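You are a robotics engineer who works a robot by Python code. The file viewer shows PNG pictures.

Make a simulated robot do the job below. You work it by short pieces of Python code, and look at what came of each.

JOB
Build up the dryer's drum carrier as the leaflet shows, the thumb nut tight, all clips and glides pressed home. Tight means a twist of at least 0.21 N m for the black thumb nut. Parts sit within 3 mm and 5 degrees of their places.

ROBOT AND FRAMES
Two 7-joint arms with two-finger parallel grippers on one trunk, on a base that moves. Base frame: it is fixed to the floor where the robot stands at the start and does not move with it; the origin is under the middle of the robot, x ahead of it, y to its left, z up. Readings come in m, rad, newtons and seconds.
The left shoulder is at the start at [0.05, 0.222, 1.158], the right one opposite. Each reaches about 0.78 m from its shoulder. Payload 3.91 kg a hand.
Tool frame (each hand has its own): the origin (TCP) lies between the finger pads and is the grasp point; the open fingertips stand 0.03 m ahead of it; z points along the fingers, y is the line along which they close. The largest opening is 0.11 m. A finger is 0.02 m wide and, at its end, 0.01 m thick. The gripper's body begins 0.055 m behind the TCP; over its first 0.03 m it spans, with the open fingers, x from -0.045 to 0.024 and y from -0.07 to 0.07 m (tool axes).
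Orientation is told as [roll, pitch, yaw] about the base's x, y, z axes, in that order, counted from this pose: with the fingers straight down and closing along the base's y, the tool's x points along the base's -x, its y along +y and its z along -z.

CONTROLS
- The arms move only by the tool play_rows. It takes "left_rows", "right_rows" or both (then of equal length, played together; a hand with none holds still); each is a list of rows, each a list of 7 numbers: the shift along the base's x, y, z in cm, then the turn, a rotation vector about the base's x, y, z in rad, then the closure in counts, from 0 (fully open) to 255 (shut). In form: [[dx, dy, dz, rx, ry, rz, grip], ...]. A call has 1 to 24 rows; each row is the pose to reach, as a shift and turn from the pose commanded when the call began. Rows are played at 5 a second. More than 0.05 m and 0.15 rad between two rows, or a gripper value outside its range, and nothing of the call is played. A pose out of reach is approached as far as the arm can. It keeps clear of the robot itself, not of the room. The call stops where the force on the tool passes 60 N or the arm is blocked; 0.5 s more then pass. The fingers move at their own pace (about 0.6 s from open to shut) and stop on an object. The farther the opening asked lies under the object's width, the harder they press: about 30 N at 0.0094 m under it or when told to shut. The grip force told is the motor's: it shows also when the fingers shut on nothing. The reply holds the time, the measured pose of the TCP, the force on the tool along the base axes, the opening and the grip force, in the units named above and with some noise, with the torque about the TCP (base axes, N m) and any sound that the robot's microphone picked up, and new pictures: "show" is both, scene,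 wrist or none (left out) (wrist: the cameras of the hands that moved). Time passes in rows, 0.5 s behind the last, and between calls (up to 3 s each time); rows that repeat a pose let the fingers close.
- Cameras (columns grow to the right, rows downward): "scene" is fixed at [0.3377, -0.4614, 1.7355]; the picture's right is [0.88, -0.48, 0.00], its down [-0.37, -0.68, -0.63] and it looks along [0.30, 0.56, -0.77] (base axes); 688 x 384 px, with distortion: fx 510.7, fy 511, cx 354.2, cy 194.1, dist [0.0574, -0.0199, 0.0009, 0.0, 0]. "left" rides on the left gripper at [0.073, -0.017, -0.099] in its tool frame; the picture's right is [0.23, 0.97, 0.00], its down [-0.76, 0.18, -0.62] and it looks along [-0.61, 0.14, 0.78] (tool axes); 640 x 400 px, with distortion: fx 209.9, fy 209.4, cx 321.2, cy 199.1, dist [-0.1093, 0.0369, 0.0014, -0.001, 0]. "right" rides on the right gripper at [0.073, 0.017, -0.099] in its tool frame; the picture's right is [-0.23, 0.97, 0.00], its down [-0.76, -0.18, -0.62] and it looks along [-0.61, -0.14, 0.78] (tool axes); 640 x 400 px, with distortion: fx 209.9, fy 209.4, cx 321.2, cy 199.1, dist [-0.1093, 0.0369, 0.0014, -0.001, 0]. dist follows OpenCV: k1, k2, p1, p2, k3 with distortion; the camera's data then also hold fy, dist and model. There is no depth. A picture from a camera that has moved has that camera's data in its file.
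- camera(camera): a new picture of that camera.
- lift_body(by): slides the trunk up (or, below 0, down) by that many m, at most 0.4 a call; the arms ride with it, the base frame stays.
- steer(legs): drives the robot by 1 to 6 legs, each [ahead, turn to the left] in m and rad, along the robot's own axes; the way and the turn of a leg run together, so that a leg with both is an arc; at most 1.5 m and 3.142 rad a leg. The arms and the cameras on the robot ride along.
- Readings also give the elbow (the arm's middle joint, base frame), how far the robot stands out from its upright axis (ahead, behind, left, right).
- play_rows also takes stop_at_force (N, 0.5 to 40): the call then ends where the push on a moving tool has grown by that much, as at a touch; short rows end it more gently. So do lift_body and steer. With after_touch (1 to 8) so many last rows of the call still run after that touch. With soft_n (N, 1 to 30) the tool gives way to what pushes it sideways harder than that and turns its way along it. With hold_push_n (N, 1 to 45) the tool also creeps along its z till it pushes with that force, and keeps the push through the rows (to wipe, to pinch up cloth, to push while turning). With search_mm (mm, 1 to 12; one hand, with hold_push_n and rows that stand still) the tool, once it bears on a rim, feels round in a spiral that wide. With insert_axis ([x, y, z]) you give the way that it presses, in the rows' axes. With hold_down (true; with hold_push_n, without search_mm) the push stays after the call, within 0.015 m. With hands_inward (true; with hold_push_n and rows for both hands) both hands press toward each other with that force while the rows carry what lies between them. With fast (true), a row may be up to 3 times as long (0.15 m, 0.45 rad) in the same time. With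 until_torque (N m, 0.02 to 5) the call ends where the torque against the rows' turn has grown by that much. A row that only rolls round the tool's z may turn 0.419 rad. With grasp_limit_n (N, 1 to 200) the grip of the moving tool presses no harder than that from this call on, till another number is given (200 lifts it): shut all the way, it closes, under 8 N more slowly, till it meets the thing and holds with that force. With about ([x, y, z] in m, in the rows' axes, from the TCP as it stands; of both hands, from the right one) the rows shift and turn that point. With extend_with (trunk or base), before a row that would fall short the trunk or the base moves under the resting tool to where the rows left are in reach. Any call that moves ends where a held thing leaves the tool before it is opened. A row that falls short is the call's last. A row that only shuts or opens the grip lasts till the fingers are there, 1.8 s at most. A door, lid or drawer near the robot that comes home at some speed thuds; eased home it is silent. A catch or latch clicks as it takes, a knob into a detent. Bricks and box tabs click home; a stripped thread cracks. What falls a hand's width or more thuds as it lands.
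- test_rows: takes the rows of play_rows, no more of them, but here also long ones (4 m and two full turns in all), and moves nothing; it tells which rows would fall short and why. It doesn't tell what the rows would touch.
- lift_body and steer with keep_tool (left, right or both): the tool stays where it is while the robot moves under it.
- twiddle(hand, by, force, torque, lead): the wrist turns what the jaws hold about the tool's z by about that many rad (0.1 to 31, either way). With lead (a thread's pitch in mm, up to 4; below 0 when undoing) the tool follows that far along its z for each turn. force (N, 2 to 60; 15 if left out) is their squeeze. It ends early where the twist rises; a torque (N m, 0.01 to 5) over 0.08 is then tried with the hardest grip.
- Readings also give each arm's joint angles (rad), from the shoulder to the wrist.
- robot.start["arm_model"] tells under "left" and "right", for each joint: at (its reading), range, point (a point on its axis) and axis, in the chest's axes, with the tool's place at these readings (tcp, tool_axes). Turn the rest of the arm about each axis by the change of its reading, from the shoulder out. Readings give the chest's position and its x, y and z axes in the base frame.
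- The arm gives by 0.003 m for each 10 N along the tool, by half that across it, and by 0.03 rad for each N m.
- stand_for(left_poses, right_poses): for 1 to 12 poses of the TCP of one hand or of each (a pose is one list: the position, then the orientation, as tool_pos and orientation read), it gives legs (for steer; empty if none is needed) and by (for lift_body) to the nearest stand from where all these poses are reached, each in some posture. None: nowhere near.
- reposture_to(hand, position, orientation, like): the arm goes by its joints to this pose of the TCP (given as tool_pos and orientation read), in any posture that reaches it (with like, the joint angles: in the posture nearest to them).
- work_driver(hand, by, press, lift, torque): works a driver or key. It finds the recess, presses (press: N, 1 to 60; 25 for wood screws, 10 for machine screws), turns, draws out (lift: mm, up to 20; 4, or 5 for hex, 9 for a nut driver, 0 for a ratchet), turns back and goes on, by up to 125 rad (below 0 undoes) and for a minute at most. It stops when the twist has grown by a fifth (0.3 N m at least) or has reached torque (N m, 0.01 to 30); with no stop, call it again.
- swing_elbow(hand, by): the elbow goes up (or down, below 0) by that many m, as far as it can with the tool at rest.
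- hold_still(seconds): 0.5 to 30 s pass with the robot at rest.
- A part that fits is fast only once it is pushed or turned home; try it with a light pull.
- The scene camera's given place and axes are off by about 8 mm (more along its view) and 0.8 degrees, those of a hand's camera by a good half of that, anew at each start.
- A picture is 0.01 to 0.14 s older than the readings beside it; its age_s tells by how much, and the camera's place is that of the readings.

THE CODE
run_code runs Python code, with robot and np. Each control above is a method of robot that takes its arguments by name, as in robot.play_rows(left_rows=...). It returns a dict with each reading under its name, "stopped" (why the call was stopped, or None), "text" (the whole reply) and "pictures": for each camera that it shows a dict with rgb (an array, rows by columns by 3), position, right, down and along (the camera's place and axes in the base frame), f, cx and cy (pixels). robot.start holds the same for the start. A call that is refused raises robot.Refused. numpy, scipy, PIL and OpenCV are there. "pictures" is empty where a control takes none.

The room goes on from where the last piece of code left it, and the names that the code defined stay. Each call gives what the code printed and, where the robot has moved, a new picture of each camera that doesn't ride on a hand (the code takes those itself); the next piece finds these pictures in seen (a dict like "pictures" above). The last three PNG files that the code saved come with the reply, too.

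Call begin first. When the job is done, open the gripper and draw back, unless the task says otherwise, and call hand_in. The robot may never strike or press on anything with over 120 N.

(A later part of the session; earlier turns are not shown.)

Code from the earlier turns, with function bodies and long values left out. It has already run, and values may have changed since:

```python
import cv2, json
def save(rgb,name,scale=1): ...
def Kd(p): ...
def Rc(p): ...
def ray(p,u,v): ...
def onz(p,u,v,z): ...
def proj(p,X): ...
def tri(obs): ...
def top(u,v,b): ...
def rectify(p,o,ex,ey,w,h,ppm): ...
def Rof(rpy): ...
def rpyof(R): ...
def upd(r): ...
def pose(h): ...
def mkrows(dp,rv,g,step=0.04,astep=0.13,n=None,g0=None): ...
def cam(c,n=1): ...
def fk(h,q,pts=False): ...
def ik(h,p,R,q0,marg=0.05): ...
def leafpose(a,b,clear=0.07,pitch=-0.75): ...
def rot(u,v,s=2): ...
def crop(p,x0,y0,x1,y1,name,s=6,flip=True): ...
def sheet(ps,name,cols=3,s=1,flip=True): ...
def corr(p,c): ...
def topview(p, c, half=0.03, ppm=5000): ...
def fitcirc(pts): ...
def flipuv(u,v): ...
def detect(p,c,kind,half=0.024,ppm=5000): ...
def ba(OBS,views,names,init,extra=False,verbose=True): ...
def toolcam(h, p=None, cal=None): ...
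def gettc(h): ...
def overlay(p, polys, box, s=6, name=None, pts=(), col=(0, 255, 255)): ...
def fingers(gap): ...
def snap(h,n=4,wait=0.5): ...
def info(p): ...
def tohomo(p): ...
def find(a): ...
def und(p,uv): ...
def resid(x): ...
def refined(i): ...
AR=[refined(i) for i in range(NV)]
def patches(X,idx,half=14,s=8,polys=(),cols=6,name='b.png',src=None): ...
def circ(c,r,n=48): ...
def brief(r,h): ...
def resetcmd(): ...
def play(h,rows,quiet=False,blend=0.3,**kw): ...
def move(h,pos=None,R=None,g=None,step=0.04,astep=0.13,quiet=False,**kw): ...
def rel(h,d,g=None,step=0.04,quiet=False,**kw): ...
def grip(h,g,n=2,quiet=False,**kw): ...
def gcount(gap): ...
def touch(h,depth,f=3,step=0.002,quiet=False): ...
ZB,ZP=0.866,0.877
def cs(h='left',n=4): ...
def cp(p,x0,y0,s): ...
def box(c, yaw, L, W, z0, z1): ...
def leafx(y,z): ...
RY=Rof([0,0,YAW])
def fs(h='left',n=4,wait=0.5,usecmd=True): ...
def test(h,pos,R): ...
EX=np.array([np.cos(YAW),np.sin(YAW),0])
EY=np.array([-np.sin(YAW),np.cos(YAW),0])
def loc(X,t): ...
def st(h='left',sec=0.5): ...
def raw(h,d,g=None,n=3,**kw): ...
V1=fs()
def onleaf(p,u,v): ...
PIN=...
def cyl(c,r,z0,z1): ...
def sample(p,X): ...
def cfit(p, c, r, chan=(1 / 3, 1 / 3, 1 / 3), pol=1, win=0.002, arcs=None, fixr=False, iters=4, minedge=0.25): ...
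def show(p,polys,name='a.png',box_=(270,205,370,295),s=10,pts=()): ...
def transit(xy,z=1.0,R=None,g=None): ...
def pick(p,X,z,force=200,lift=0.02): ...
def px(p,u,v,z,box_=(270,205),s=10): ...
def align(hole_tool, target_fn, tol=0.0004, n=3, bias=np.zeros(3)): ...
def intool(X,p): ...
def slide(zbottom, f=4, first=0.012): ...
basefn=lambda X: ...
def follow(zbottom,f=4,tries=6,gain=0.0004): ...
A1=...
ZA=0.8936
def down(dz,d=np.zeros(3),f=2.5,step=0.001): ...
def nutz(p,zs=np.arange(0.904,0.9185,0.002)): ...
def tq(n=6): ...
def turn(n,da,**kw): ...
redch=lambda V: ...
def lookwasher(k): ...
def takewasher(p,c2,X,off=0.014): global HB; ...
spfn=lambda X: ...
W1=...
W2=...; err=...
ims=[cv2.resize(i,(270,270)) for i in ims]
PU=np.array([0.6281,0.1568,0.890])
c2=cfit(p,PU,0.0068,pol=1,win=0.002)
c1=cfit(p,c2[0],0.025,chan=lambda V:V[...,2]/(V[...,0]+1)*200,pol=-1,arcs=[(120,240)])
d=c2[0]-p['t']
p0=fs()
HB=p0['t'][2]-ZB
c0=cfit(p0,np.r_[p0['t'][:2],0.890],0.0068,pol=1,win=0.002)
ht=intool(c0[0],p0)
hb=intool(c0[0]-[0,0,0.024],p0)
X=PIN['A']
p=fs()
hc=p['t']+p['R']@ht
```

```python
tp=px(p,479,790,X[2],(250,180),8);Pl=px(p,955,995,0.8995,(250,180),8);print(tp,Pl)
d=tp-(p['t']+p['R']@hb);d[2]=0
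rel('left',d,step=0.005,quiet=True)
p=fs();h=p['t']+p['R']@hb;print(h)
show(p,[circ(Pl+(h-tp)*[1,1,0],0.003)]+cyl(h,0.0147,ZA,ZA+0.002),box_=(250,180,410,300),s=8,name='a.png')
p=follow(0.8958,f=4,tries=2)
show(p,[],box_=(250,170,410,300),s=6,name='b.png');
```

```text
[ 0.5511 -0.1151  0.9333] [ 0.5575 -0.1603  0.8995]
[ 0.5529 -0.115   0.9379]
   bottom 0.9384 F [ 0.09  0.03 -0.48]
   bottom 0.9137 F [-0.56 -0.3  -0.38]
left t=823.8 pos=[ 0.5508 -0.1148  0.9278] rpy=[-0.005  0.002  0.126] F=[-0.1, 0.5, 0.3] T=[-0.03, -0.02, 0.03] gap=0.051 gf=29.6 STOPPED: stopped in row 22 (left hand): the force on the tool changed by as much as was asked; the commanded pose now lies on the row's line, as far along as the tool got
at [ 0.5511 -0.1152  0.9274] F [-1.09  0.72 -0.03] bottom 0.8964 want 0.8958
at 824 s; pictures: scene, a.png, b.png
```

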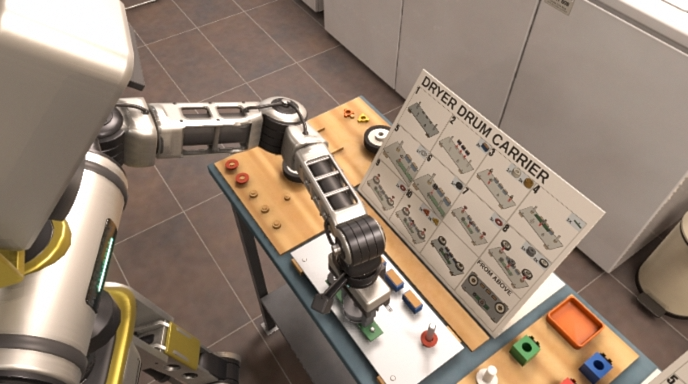

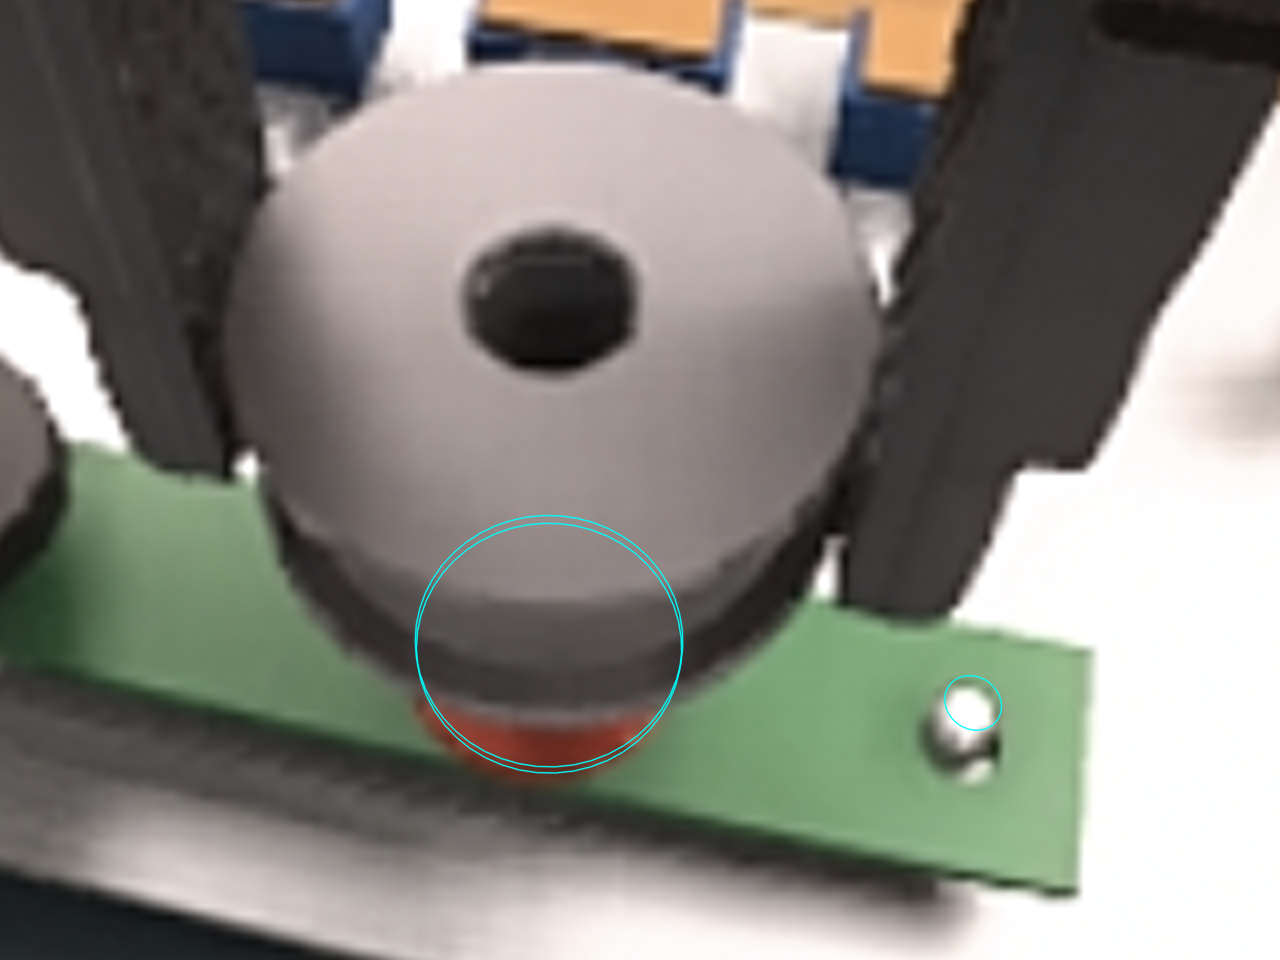

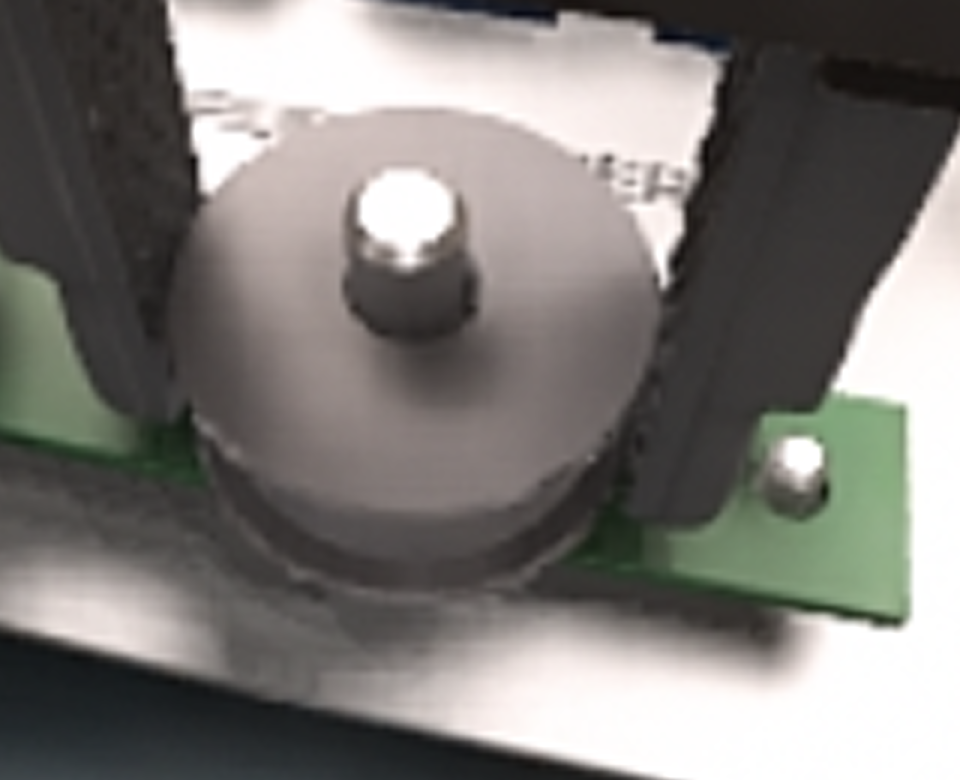

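```python
grip('left',gcount(0.058))
rel('left',[0,0,0.05],step=0.015,quiet=True)
tcm=toolcam('left',p)
for uv in [(263,188),(1047,270),(328,292),(962,385),(1075,312),(120,0),(1280,55)]:
    o,w=ray(*cp(tcm,0,0,2)(*uv));print(uv,o+w*(0.024-o[0])/w[0])
W1=np.array([0.6066,0.2555,0.902])
transit(W1,g=gcount(0.094))
move('left',pos=[W1[0],W1[1],0.94],R=RY,step=0.025,quiet=True)
p=fs();print(p['t'],rpyof(p['R']))
c2=cfit(p,W1,0.0068,pol=1,win=0.003);print(c2)
show(p,[circ(c2[0],c2[1]),circ(c2[0],0.013)]+cyl(c2[0],0.04,0.874,0.894),box_=(220,170,420,320),s=6);
```

```text
left t=825.0 pos=[ 0.5507 -0.1155  0.9272] rpy=[-0.002  0.005  0.125] F=[-0.9, -1.2, 0.2] T=[0.03, -0.01, 0.0] gap=0.0579 gf=0.1 meanF=[-0.9, 1.28, 0.28]
(263, 188) [ 0.024   0.0523 -0.0766]
(1047, 270) [ 0.024  -0.0515 -0.0773]
(328, 292) [ 0.024   0.0533 -0.0575]
(962, 385) [ 0.024  -0.0533 -0.0585]
(1075, 312) [ 0.024  -0.0579 -0.0727]
(120, 0) [ 0.024   0.0522 -0.0947]
(1280, 55) [ 0.024  -0.0519 -0.0936]
[0.6057 0.2552 0.9388] [0.0046 0.0003 0.124 ]
(array([0.6073, 0.2562, 0.902 ]), np.float64(0.006541552953959788), 0.00010314784695409111, 90)
at 831 s; pictures: scene, a.png
```

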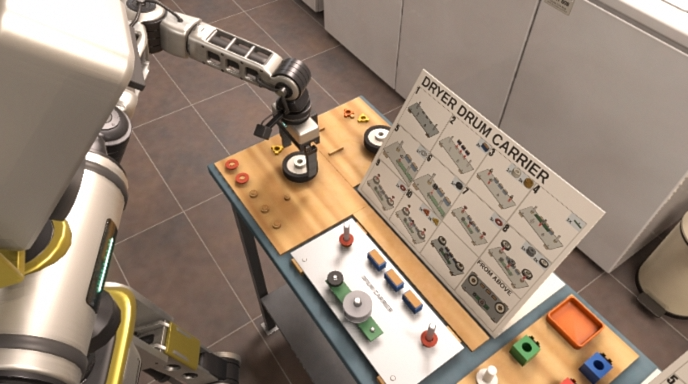

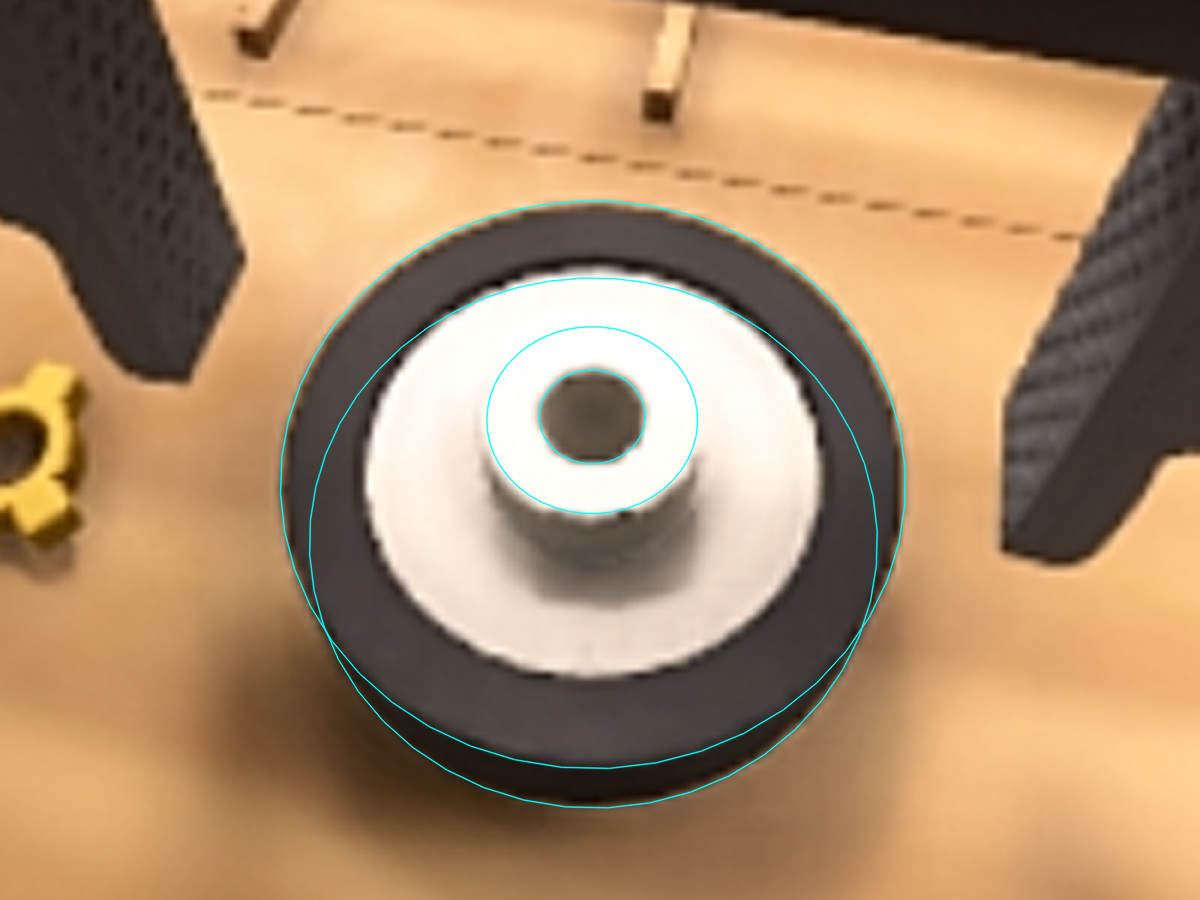

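```python
def takewheel(p,c2,X):
    global HB
    p0=pick(p,c2[0],0.9065,force=200)
    HB=p0['t'][2]-ZB
    c0=cfit(p0,np.r_[p0['t'][:2],0.902],0.0066,pol=1,win=0.003);print(c0,loc(c0[0],p0['t']),rpyof(p0['R']))
    ht=intool(c0[0],p0);hb=intool(c0[0]-[0,0,0.036],p0)
    return p0,ht,hb
p0,ht,hb=takewheel(p,c2,PIN['R'])
X=PIN['R']
transit(X+0.02*EX,z=1.015)
move('left',pos=np.r_[(X+0.042*EX)[:2],X[2]+HB+0.005],R=RY,step=0.02,quiet=True,stop_at_force=4)
p=fs();print(p['t'],rpyof(p['R']),p['gap'])
hc=p['t']+p['R']@ht
wfn=lambda X,z:(lambda p:cfit(p,np.r_[X[:2],z],0.0147,arcs=[(-60,62)],fixr=True,chan=redch)[0])
wc=wfn(X,0.891)(p);print(wc)
show(p,[circ(hc,0.0066),circ(wc,0.0147)]+cyl(hc,0.04,hc[2]-0.028,hc[2]-0.008)+cyl(X,0.006,0.892,X[2]-0.001)+[circ(X,0.0047)],box_=(235,170,405,340),s=7);
```

```text
left t=834.7 pos=[0.6086 0.2544 0.9072] rpy=[0.004 0.001 0.124] F=[-0.3, -0.9, 0.4] T=[0.0, 0.01, 0.0] gap=0.079 gf=29.9 meanF=[-0.06, 0.01, -0.02]
grip at [0.6082 0.2549 0.9073] [ 0.18 -0.2   0.14]
left t=836.6 pos=[0.608  0.2547 0.9277] rpy=[0.002 0.001 0.124] F=[0.2, -0.2, -1.3] T=[-0.03, 0.03, -0.01] gap=0.079 gf=30.1
(array([0.6069, 0.2549, 0.902 ]), np.float64(0.00669706045524056), 0.00010549259045880685, 90) [-1.3563  0.2412] [ 0.0055 -0.0011  0.1243]
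[ 0.6788 -0.2133  0.9875] [ 0.0033 -0.0063  0.123 ] 0.079
[ 0.637  -0.2181  0.891 ]
at 843 s; pictures: scene, a.png
```

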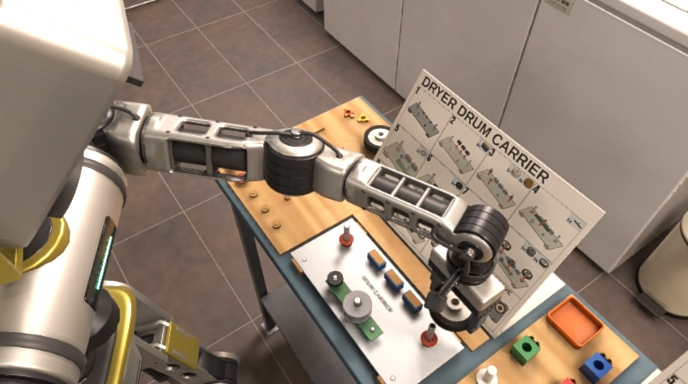

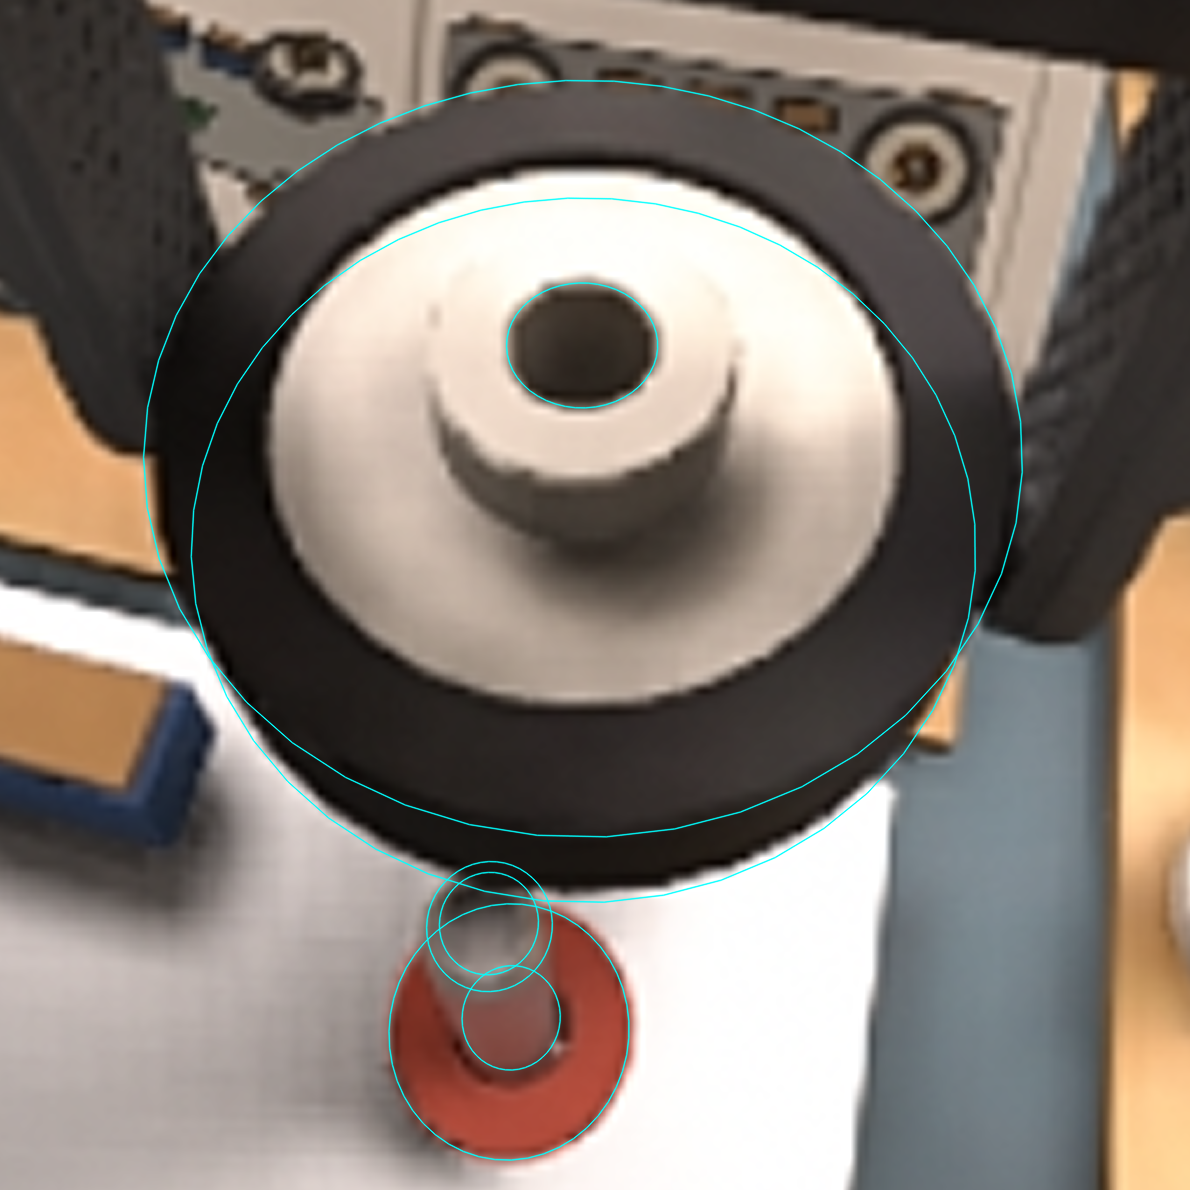

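```python
tp=px(p,487,922,X[2],(235,170),7);Gl=px(p,127,790,0.899,(235,170),7);print(tp,Gl)
d=tp-(p['t']+p['R']@hb);d[2]=0
rel('left',d,step=0.008,quiet=True)
p=fs();h=p['t']+p['R']@hb;print(h)
show(p,[],pts=[Gl+(h-tp)*[1,1,0]],box_=(215,170,405,320),s=6,name='a.png')
p=down(0.014,f=4)
show(p,[],box_=(215,170,405,320),s=6,name='b.png');
```

```text
[ 0.638  -0.2179  0.941 ] [ 0.6446 -0.1625  0.899 ]
[ 0.6384 -0.2184  0.9467]
left t=847.3 pos=[ 0.6397 -0.2162  0.9818] rpy=[ 0.004 -0.003  0.124] F=[-0.1, 0.5, -0.9] T=[0.02, 0.05, 0.02] gap=0.079 gf=30.0 STOPPED: stopped in row 10 (left hand): the force on the tool changed by as much as was asked; the commanded pose now lies on the row's line, as far along as the tool got
at [ 0.6398 -0.2167  0.982 ] F [-1.06  0.   -1.13] bottom 0.9408 gap 0.079
at 848 s; pictures: scene, a.png, b.png
```

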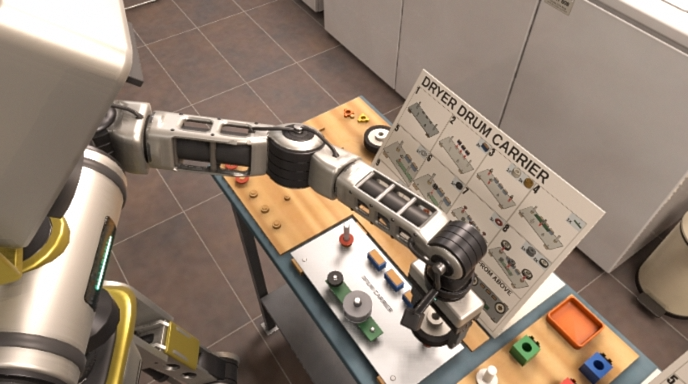

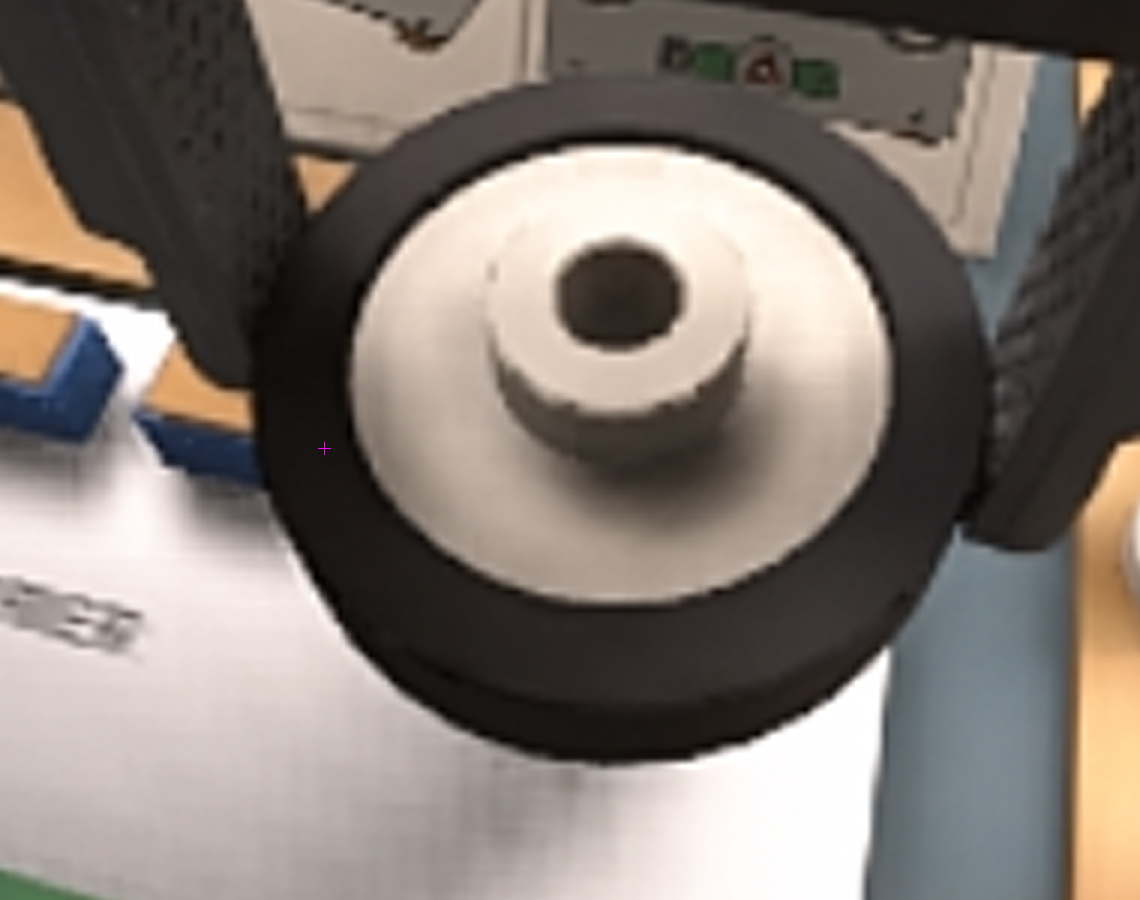

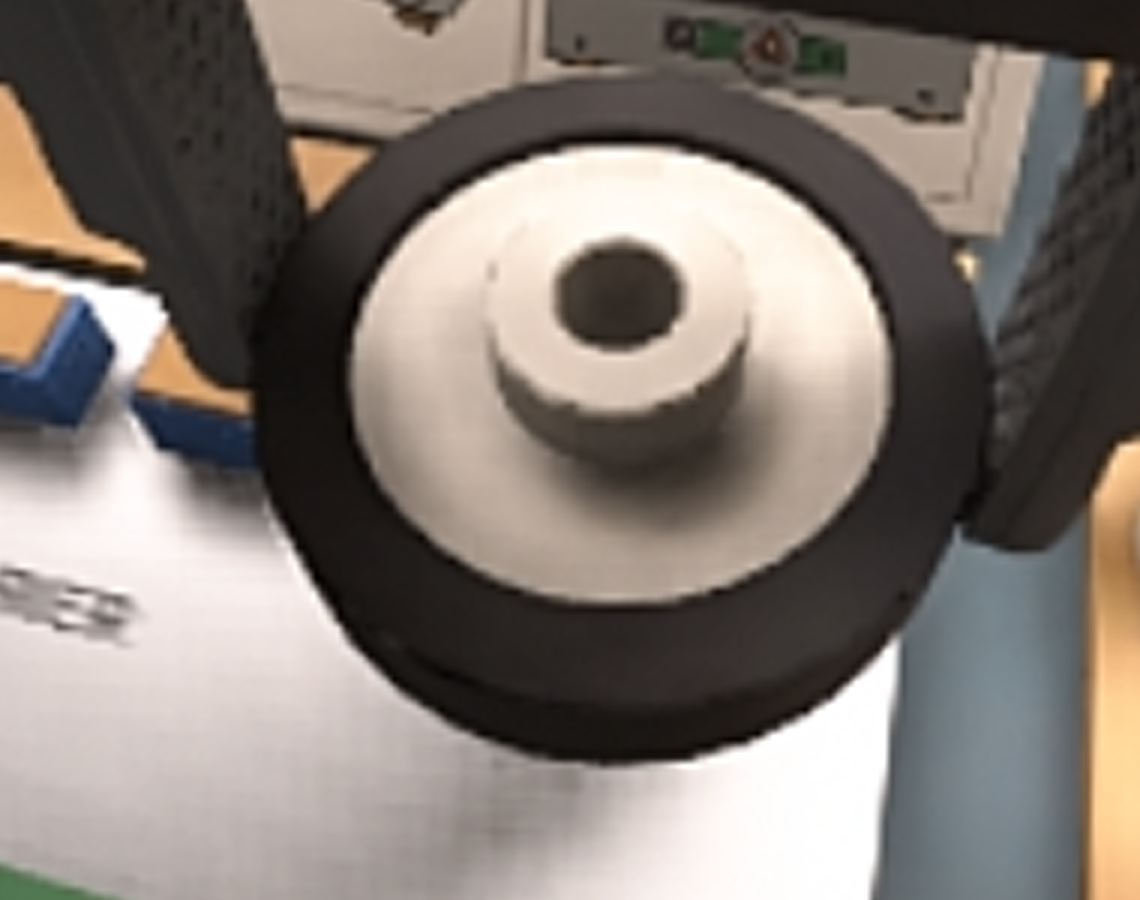

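```python
h=p['t']+p['R']@hb;print(h,tp)
p=down(0.010,np.array([-0.0007,-0.0005,0]),f=4)
if p['t'][2]-HB<0.937:
    p=follow(0.892,f=5,tries=5)
show(p,[],box_=(215,150,405,320),s=6,name='b.png');
```

```text
[ 0.6385 -0.2166  0.9408] [ 0.638  -0.2179  0.941 ]
left t=849.3 pos=[ 0.6393 -0.2163  0.9815] rpy=[ 0.002 -0.003  0.124] F=[-0.6, -0.4, 0.1] T=[-0.02, 0.04, -0.02] gap=0.079 gf=30.3 STOPPED: stopped in row 5 (left hand): the force on the tool changed by as much as was asked; the commanded pose now lies on the row's line, as far along as the tool got
at [ 0.6398 -0.2169  0.9811] F [-1.38  0.01 -0.28] bottom 0.9398 gap 0.079
at 850 s; pictures: scene, b.png
```

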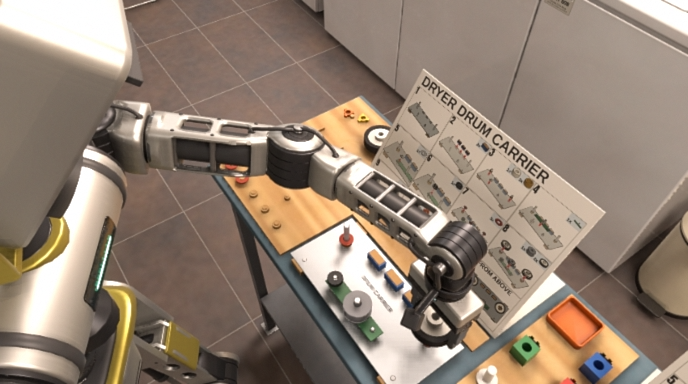

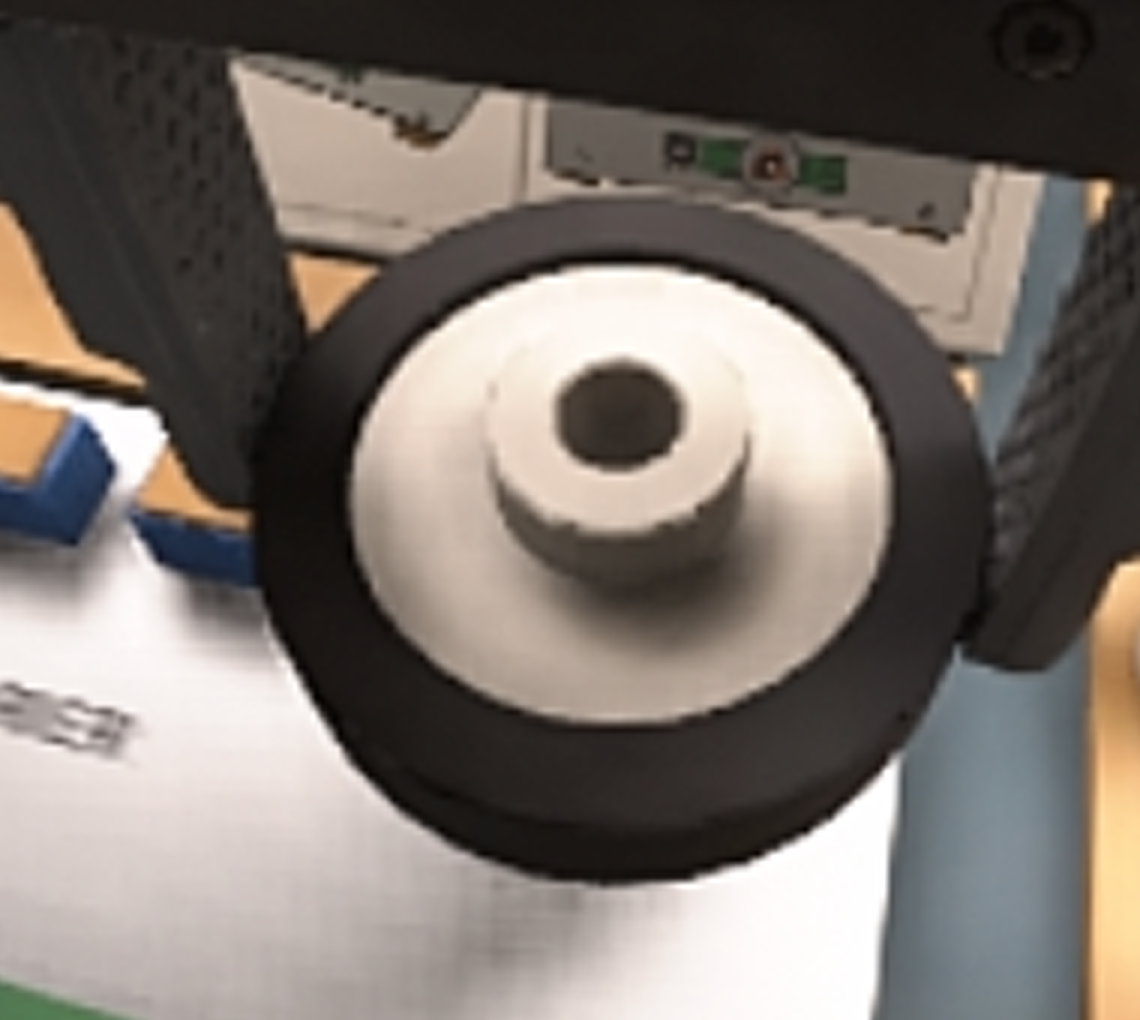

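```python
p=follow(0.892,f=5,tries=6,gain=0.0006)
show(p,[],box_=(215,150,405,320),s=6,name='b.png');
```

```text
bottom 0.9402 F [-2.08  0.53 -0.41]
left t=851.8 pos=[ 0.6392 -0.2182  0.9821] rpy=[ 0.004 -0.005  0.124] F=[0.1, 0.7, -0.3] T=[0.02, 0.0, 0.0] gap=0.079 gf=30.2 STOPPED: stopped in row 4 (left hand): the force on the tool changed by as much as was asked; the commanded pose now lies on the row's line, as far along as the tool got
   bottom 0.9408 F [-0.17  0.33  0.1 ]
   bottom 0.893 F [-0.29 -0.54  0.24]
at [ 0.6383 -0.2185  0.9344] F [-0.26 -1.01  0.4 ] bottom 0.8932 want 0.892
at 859 s; pictures: scene, b.png
```

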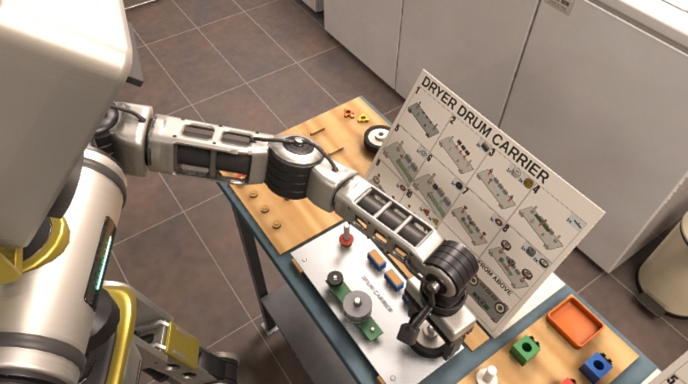

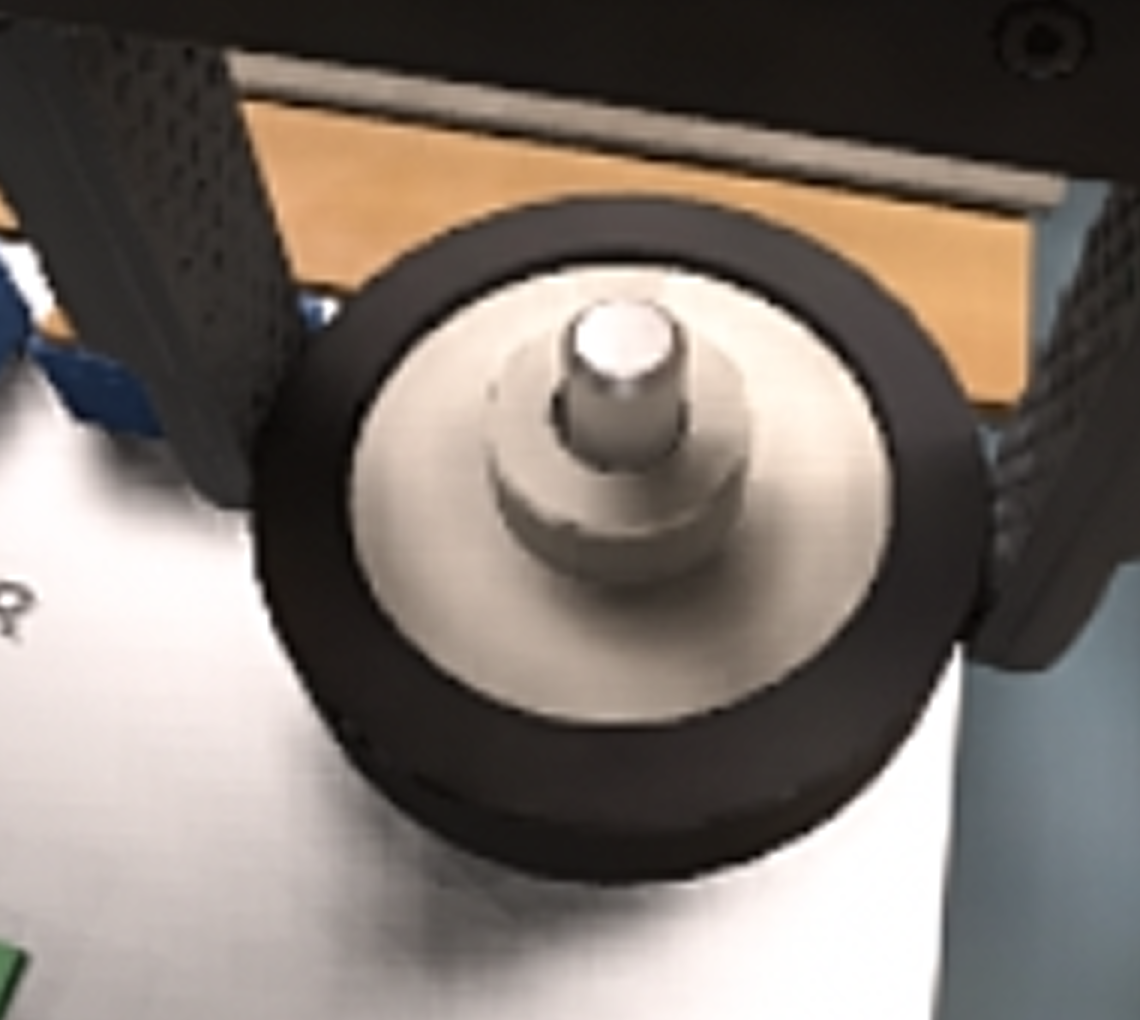

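```python
p=down(0.005,f=4,step=0.0007)
grip('left',gcount(0.090))
rel('left',[0,0,0.06],step=0.015,quiet=True)
W2=np.array([0.8117,0.247,0.902])
transit([0.68,0.28],z=1.02,g=gcount(0.094))
for pos in [[0.8117,0.247,0.9065],[0.8117,0.247,0.96],[0.795,0.365,0.897],[0.812,0.33,0.897]]:
    test('left',pos,RY)
```

```text
left t=860.1 pos=[ 0.6383 -0.2181  0.9345] rpy=[ 0.006 -0.001  0.126] F=[-0.9, 1.0, 1.0] T=[-0.01, 0.04, 0.03] gap=0.079 gf=30.0 STOPPED: stopped in row 5 (left hand): the force on the tool changed by as much as was asked; the commanded pose now lies on the row's line, as far along as the tool got
at [ 0.6382 -0.218   0.9343] F [-0.71  0.7   0.21] bottom 0.893 gap 0.079
left t=861.5 pos=[ 0.6384 -0.2182  0.9346] rpy=[ 0.006 -0.001  0.126] F=[0.6, -0.4, 0.0] T=[0.02, 0.03, -0.01] gap=0.0903 gf=0.1 meanF=[-0.29, 0.12, -0.1]
every row is in reach
every row is in reach
every row is in reach
every row is in reach
at 866 s; pictures: scene
```

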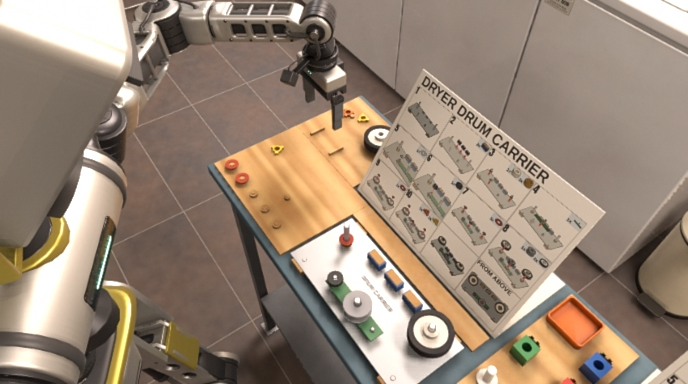

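```python
move('left',pos=[0.72,0.28,0.96],R=RY,g=gcount(0.090),quiet=True)
move('left',pos=W2*[1,1,0]+0.025*EY+[0,0,0.945],R=RY,step=0.02,quiet=True)
p=fs();print(p['t'],rpyof(p['R']),p['q'])
c2=cfit(p,W2,0.0068,pol=1,win=0.003);print(c2)
overlay(p,[circ(c2[0],c2[1])]+cyl(c2[0],0.04,0.874,0.894),(0,0,640,400),s=2,name='a.png');
for q in [V1,A1,AR[18],AR[19]]: pass
print([loc(x,c2[0]).round(0) for x in [[0.6975,0.154,0.868],[0.7566,0.161,0.97]]])
```

```text
[0.8095 0.2718 0.9445] [-0.0019 -0.003   0.1252] [ 1.271  0.927 -1.194  0.792 -1.791  1.538 -2.78 ]
(array([0.8098, 0.247 , 0.902 ]), np.float64(0.0067041361894902155), 0.00019719248853853483, 90)
[array([-123.,  -78.]), array([-64., -79.])]
at 869 s; pictures: scene, a.png
```

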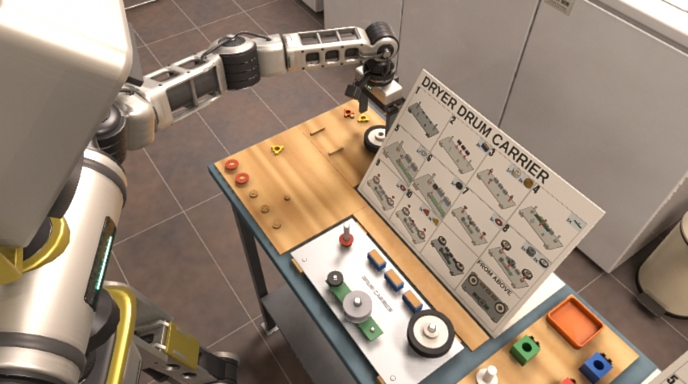

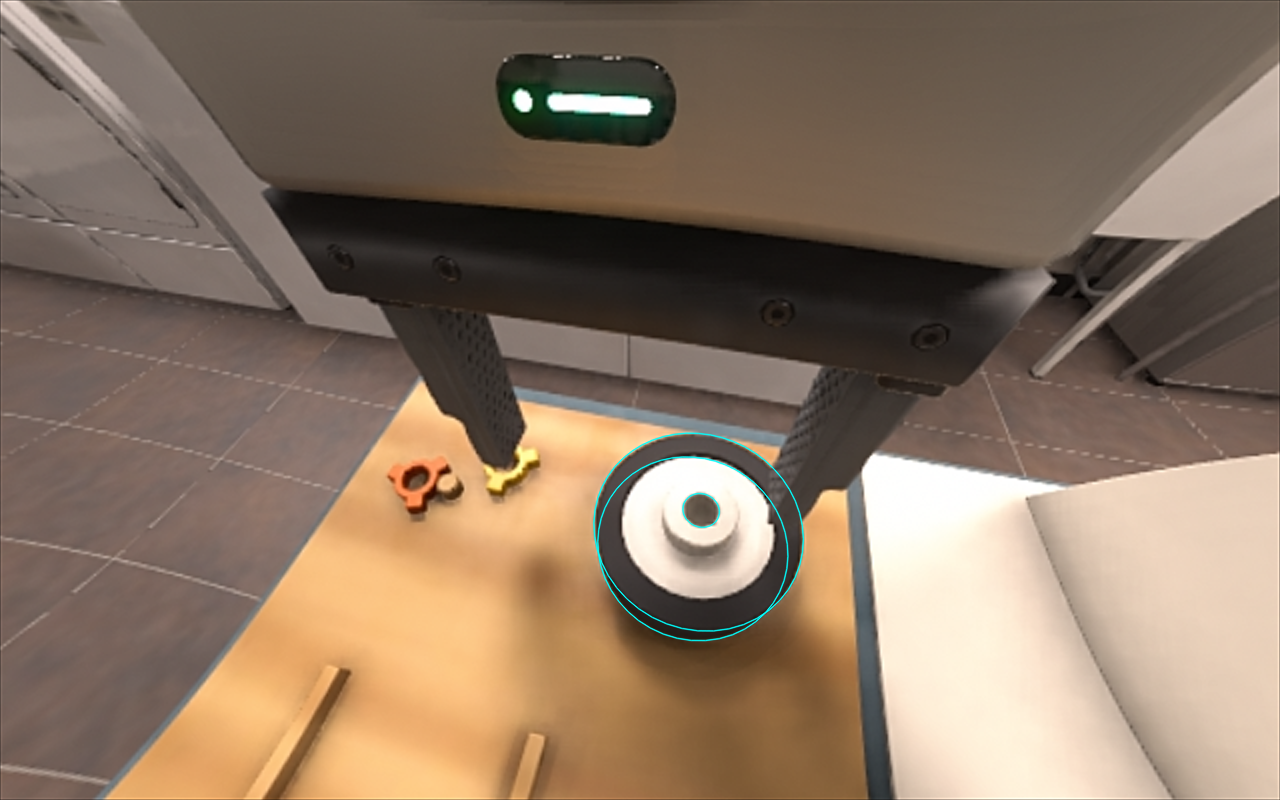

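```python
d=c2[0]-p['t'];d[2]=0
r=rel('left',d,step=0.003,stop_at_force=3)
assert not r['stopped']
p=fs();c2=cfit(p,c2[0],0.0068,pol=1,win=0.003);print(c2,loc(c2[0],p['t']))
p0,ht,hb=takewheel(p,c2,PIN['L'])
rel('left',0.025*EY-0.02*EX+[0,0,0.02],step=0.01,stop_at_force=5,quiet=True)
move('left',pos=[0.64,0.27,1.015],R=RY,quiet=True)
X=PIN['L']
transit(X+0.02*EX,z=1.015)
move('left',pos=np.r_[(X+0.044*EX)[:2],X[2]+HB+0.005],R=RY,step=0.02,quiet=True,stop_at_force=4)
p=fs();print(p['t'],rpyof(p['R']),p['gap'])
hc=p['t']+p['R']@ht
wc=wfn(X,0.891)(p);print(wc)
show(p,[circ(hc,0.0066),circ(wc,0.0147)]+cyl(hc,0.04,hc[2]-0.028,hc[2]-0.008)+cyl(X,0.006,0.892,X[2]-0.001)+[circ(X,0.0047)],box_=(235,170,405,345),s=7);
```

```text
left t=871.3 pos=[0.8082 0.2468 0.9446] rpy=[-0.002 -0.001  0.125] F=[-0.4, -0.3, 0.4] T=[-0.02, 0.0, 0.0] gap=0.0903 gf=0.0
(array([0.8097, 0.2476, 0.902 ]), np.float64(0.006476849525842488), 0.0001007038667687186, 90) [1.1294 0.3509]
left t=876.0 pos=[0.8093 0.2479 0.9069] rpy=[-0.001  0.001  0.125] F=[0.6, -0.8, 0.3] T=[0.02, 0.0, 0.03] gap=0.0794 gf=30.0 meanF=[-0.28, 0.21, 0.06]
grip at [0.8099 0.2474 0.9064] [ 0.06  0.21 -0.04]
left t=877.9 pos=[0.8108 0.2472 0.9269] rpy=[-0.001 -0.001  0.125] F=[-1.0, 0.2, -1.5] T=[-0.01, -0.01, 0.02] gap=0.0794 gf=30.6
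(array([0.8109, 0.2479, 0.902 ]), np.float64(0.0067684736880569), 0.00018643328083800667, 90) [1.0322 0.4383] [ 0.0001 -0.0017  0.1257]
[0.6503 0.0346 0.9862] [ 0.0006 -0.001   0.1246] 0.0794
[0.6054 0.031  0.891 ]
at 886 s; pictures: scene, a.png
```

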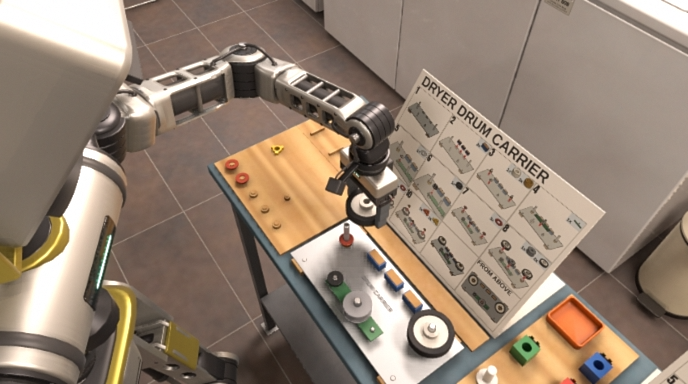

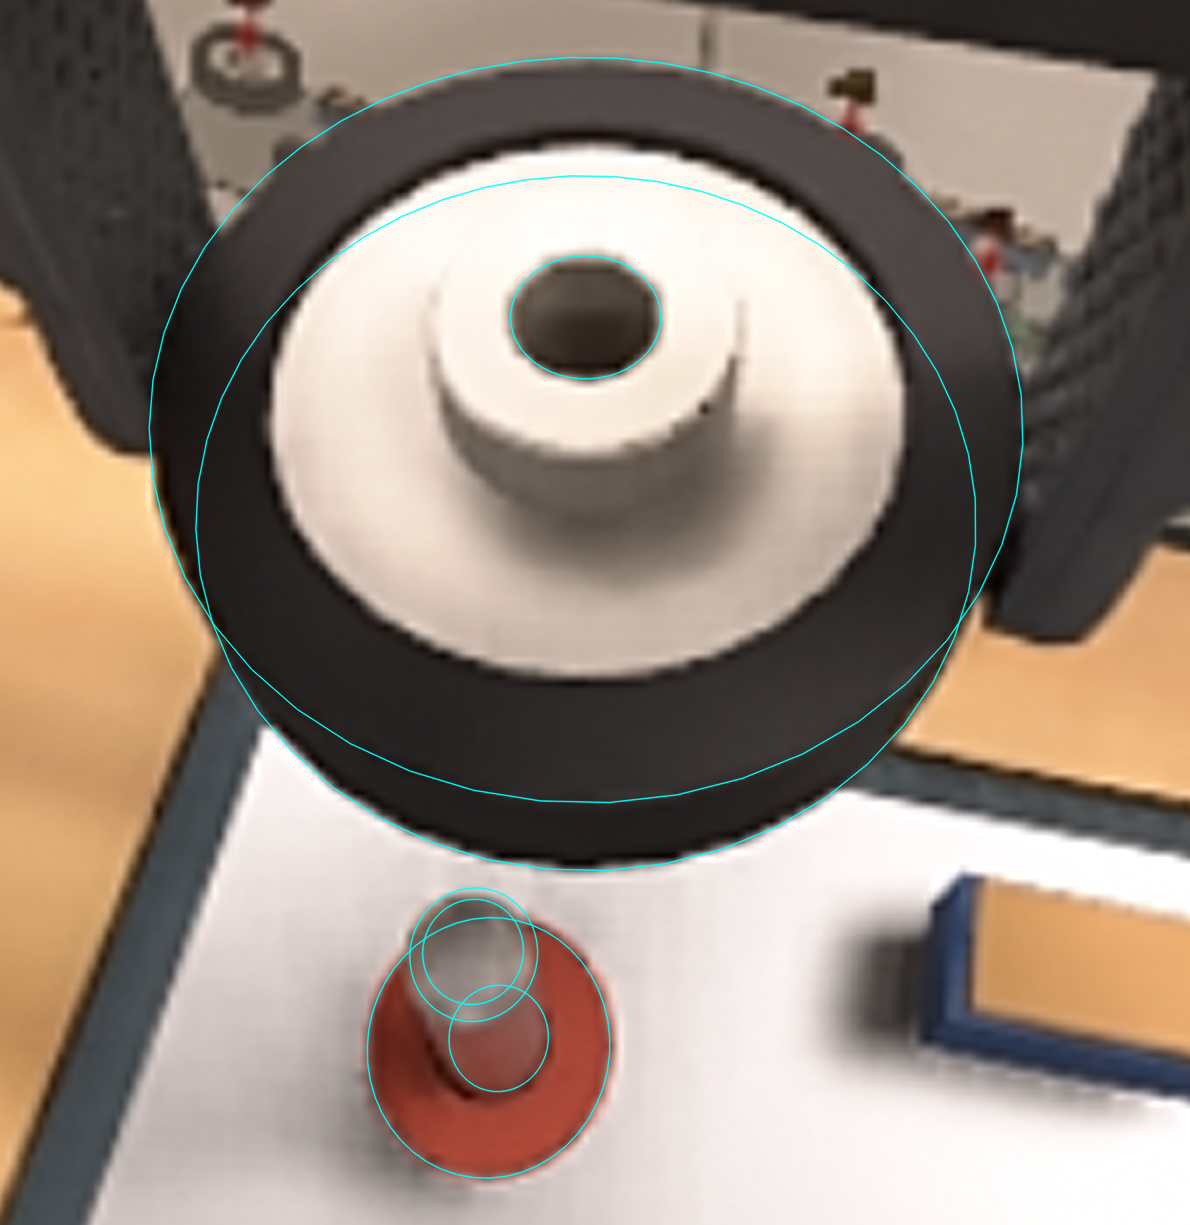

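```python
tp=px(p,467,955,X[2],(235,170),7);print(tp)
d=tp-0.0005*EX-(p['t']+p['R']@hb);d[2]=0
rel('left',d,step=0.008,quiet=True)
p=fs();print(p['t']+p['R']@hb)
p=follow(0.8925,f=4.5,tries=6,gain=0.0006)
show(p,[],box_=(215,150,405,320),s=6,name='b.png');
```

```text
[0.6056 0.0303 0.941 ]
[0.6046 0.0317 0.9469]
   bottom 0.9471 F [-0.22 -0.14 -0.8 ]
left t=890.6 pos=[0.6038 0.0304 0.9807] rpy=[-0.002 -0.001  0.125] F=[1.1, 0.8, 0.6] T=[-0.03, -0.03, -0.02] gap=0.0794 gf=30.6 STOPPED: stopped in row 10 (left hand): the force on the tool changed by as much as was asked; the commanded pose now lies on the row's line, as far along as the tool got
   bottom 0.9403 F [ 1.3  -0.15 -0.05]
left t=892.4 pos=[0.6051 0.03   0.9784] rpy=[-0.002 -0.001  0.125] F=[0.6, 0.3, 0.4] T=[0.0, -0.04, -0.02] gap=0.0794 gf=30.1 STOPPED: stopped in row 4 (left hand): the force on the tool changed by as much as was asked; the commanded pose now lies on the row's line, as far along as the tool got
   bottom 0.9392 F [ 1.6  -0.32 -0.5 ]
left t=896.1 pos=[0.6055 0.032  0.958 ] rpy=[-0.002 -0.001  0.125] F=[2.7, -1.2, -3.1] T=[-0.01, -0.06, -0.02] gap=0.0794 gf=30.2 STOPPED: stopped in row 13 (left hand): the force on the tool changed by as much as was asked; the commanded pose now lies on the row's line, as far along as the tool got
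   bottom 0.9176 F [ 2.89 -2.01 -2.93]
left t=902.2 pos=[0.6057 0.0296 0.9316] rpy=[-0.001 -0.001  0.125] F=[-1.2, -0.5, 0.5] T=[0.03, 0.0, 0.02] gap=0.0794 gf=30.0 STOPPED: stopped in row 24 (left hand): the force on the tool changed by as much as was asked; the commanded pose now lies on the row's line, as far along as the tool got
   bottom 0.8912 F [ 0.06  0.22 -0.07]
at [0.6055 0.0297 0.9314] F [-0.17 -0.31 -0.11] bottom 0.891 want 0.8925
at 903 s; pictures: scene, b.png
```

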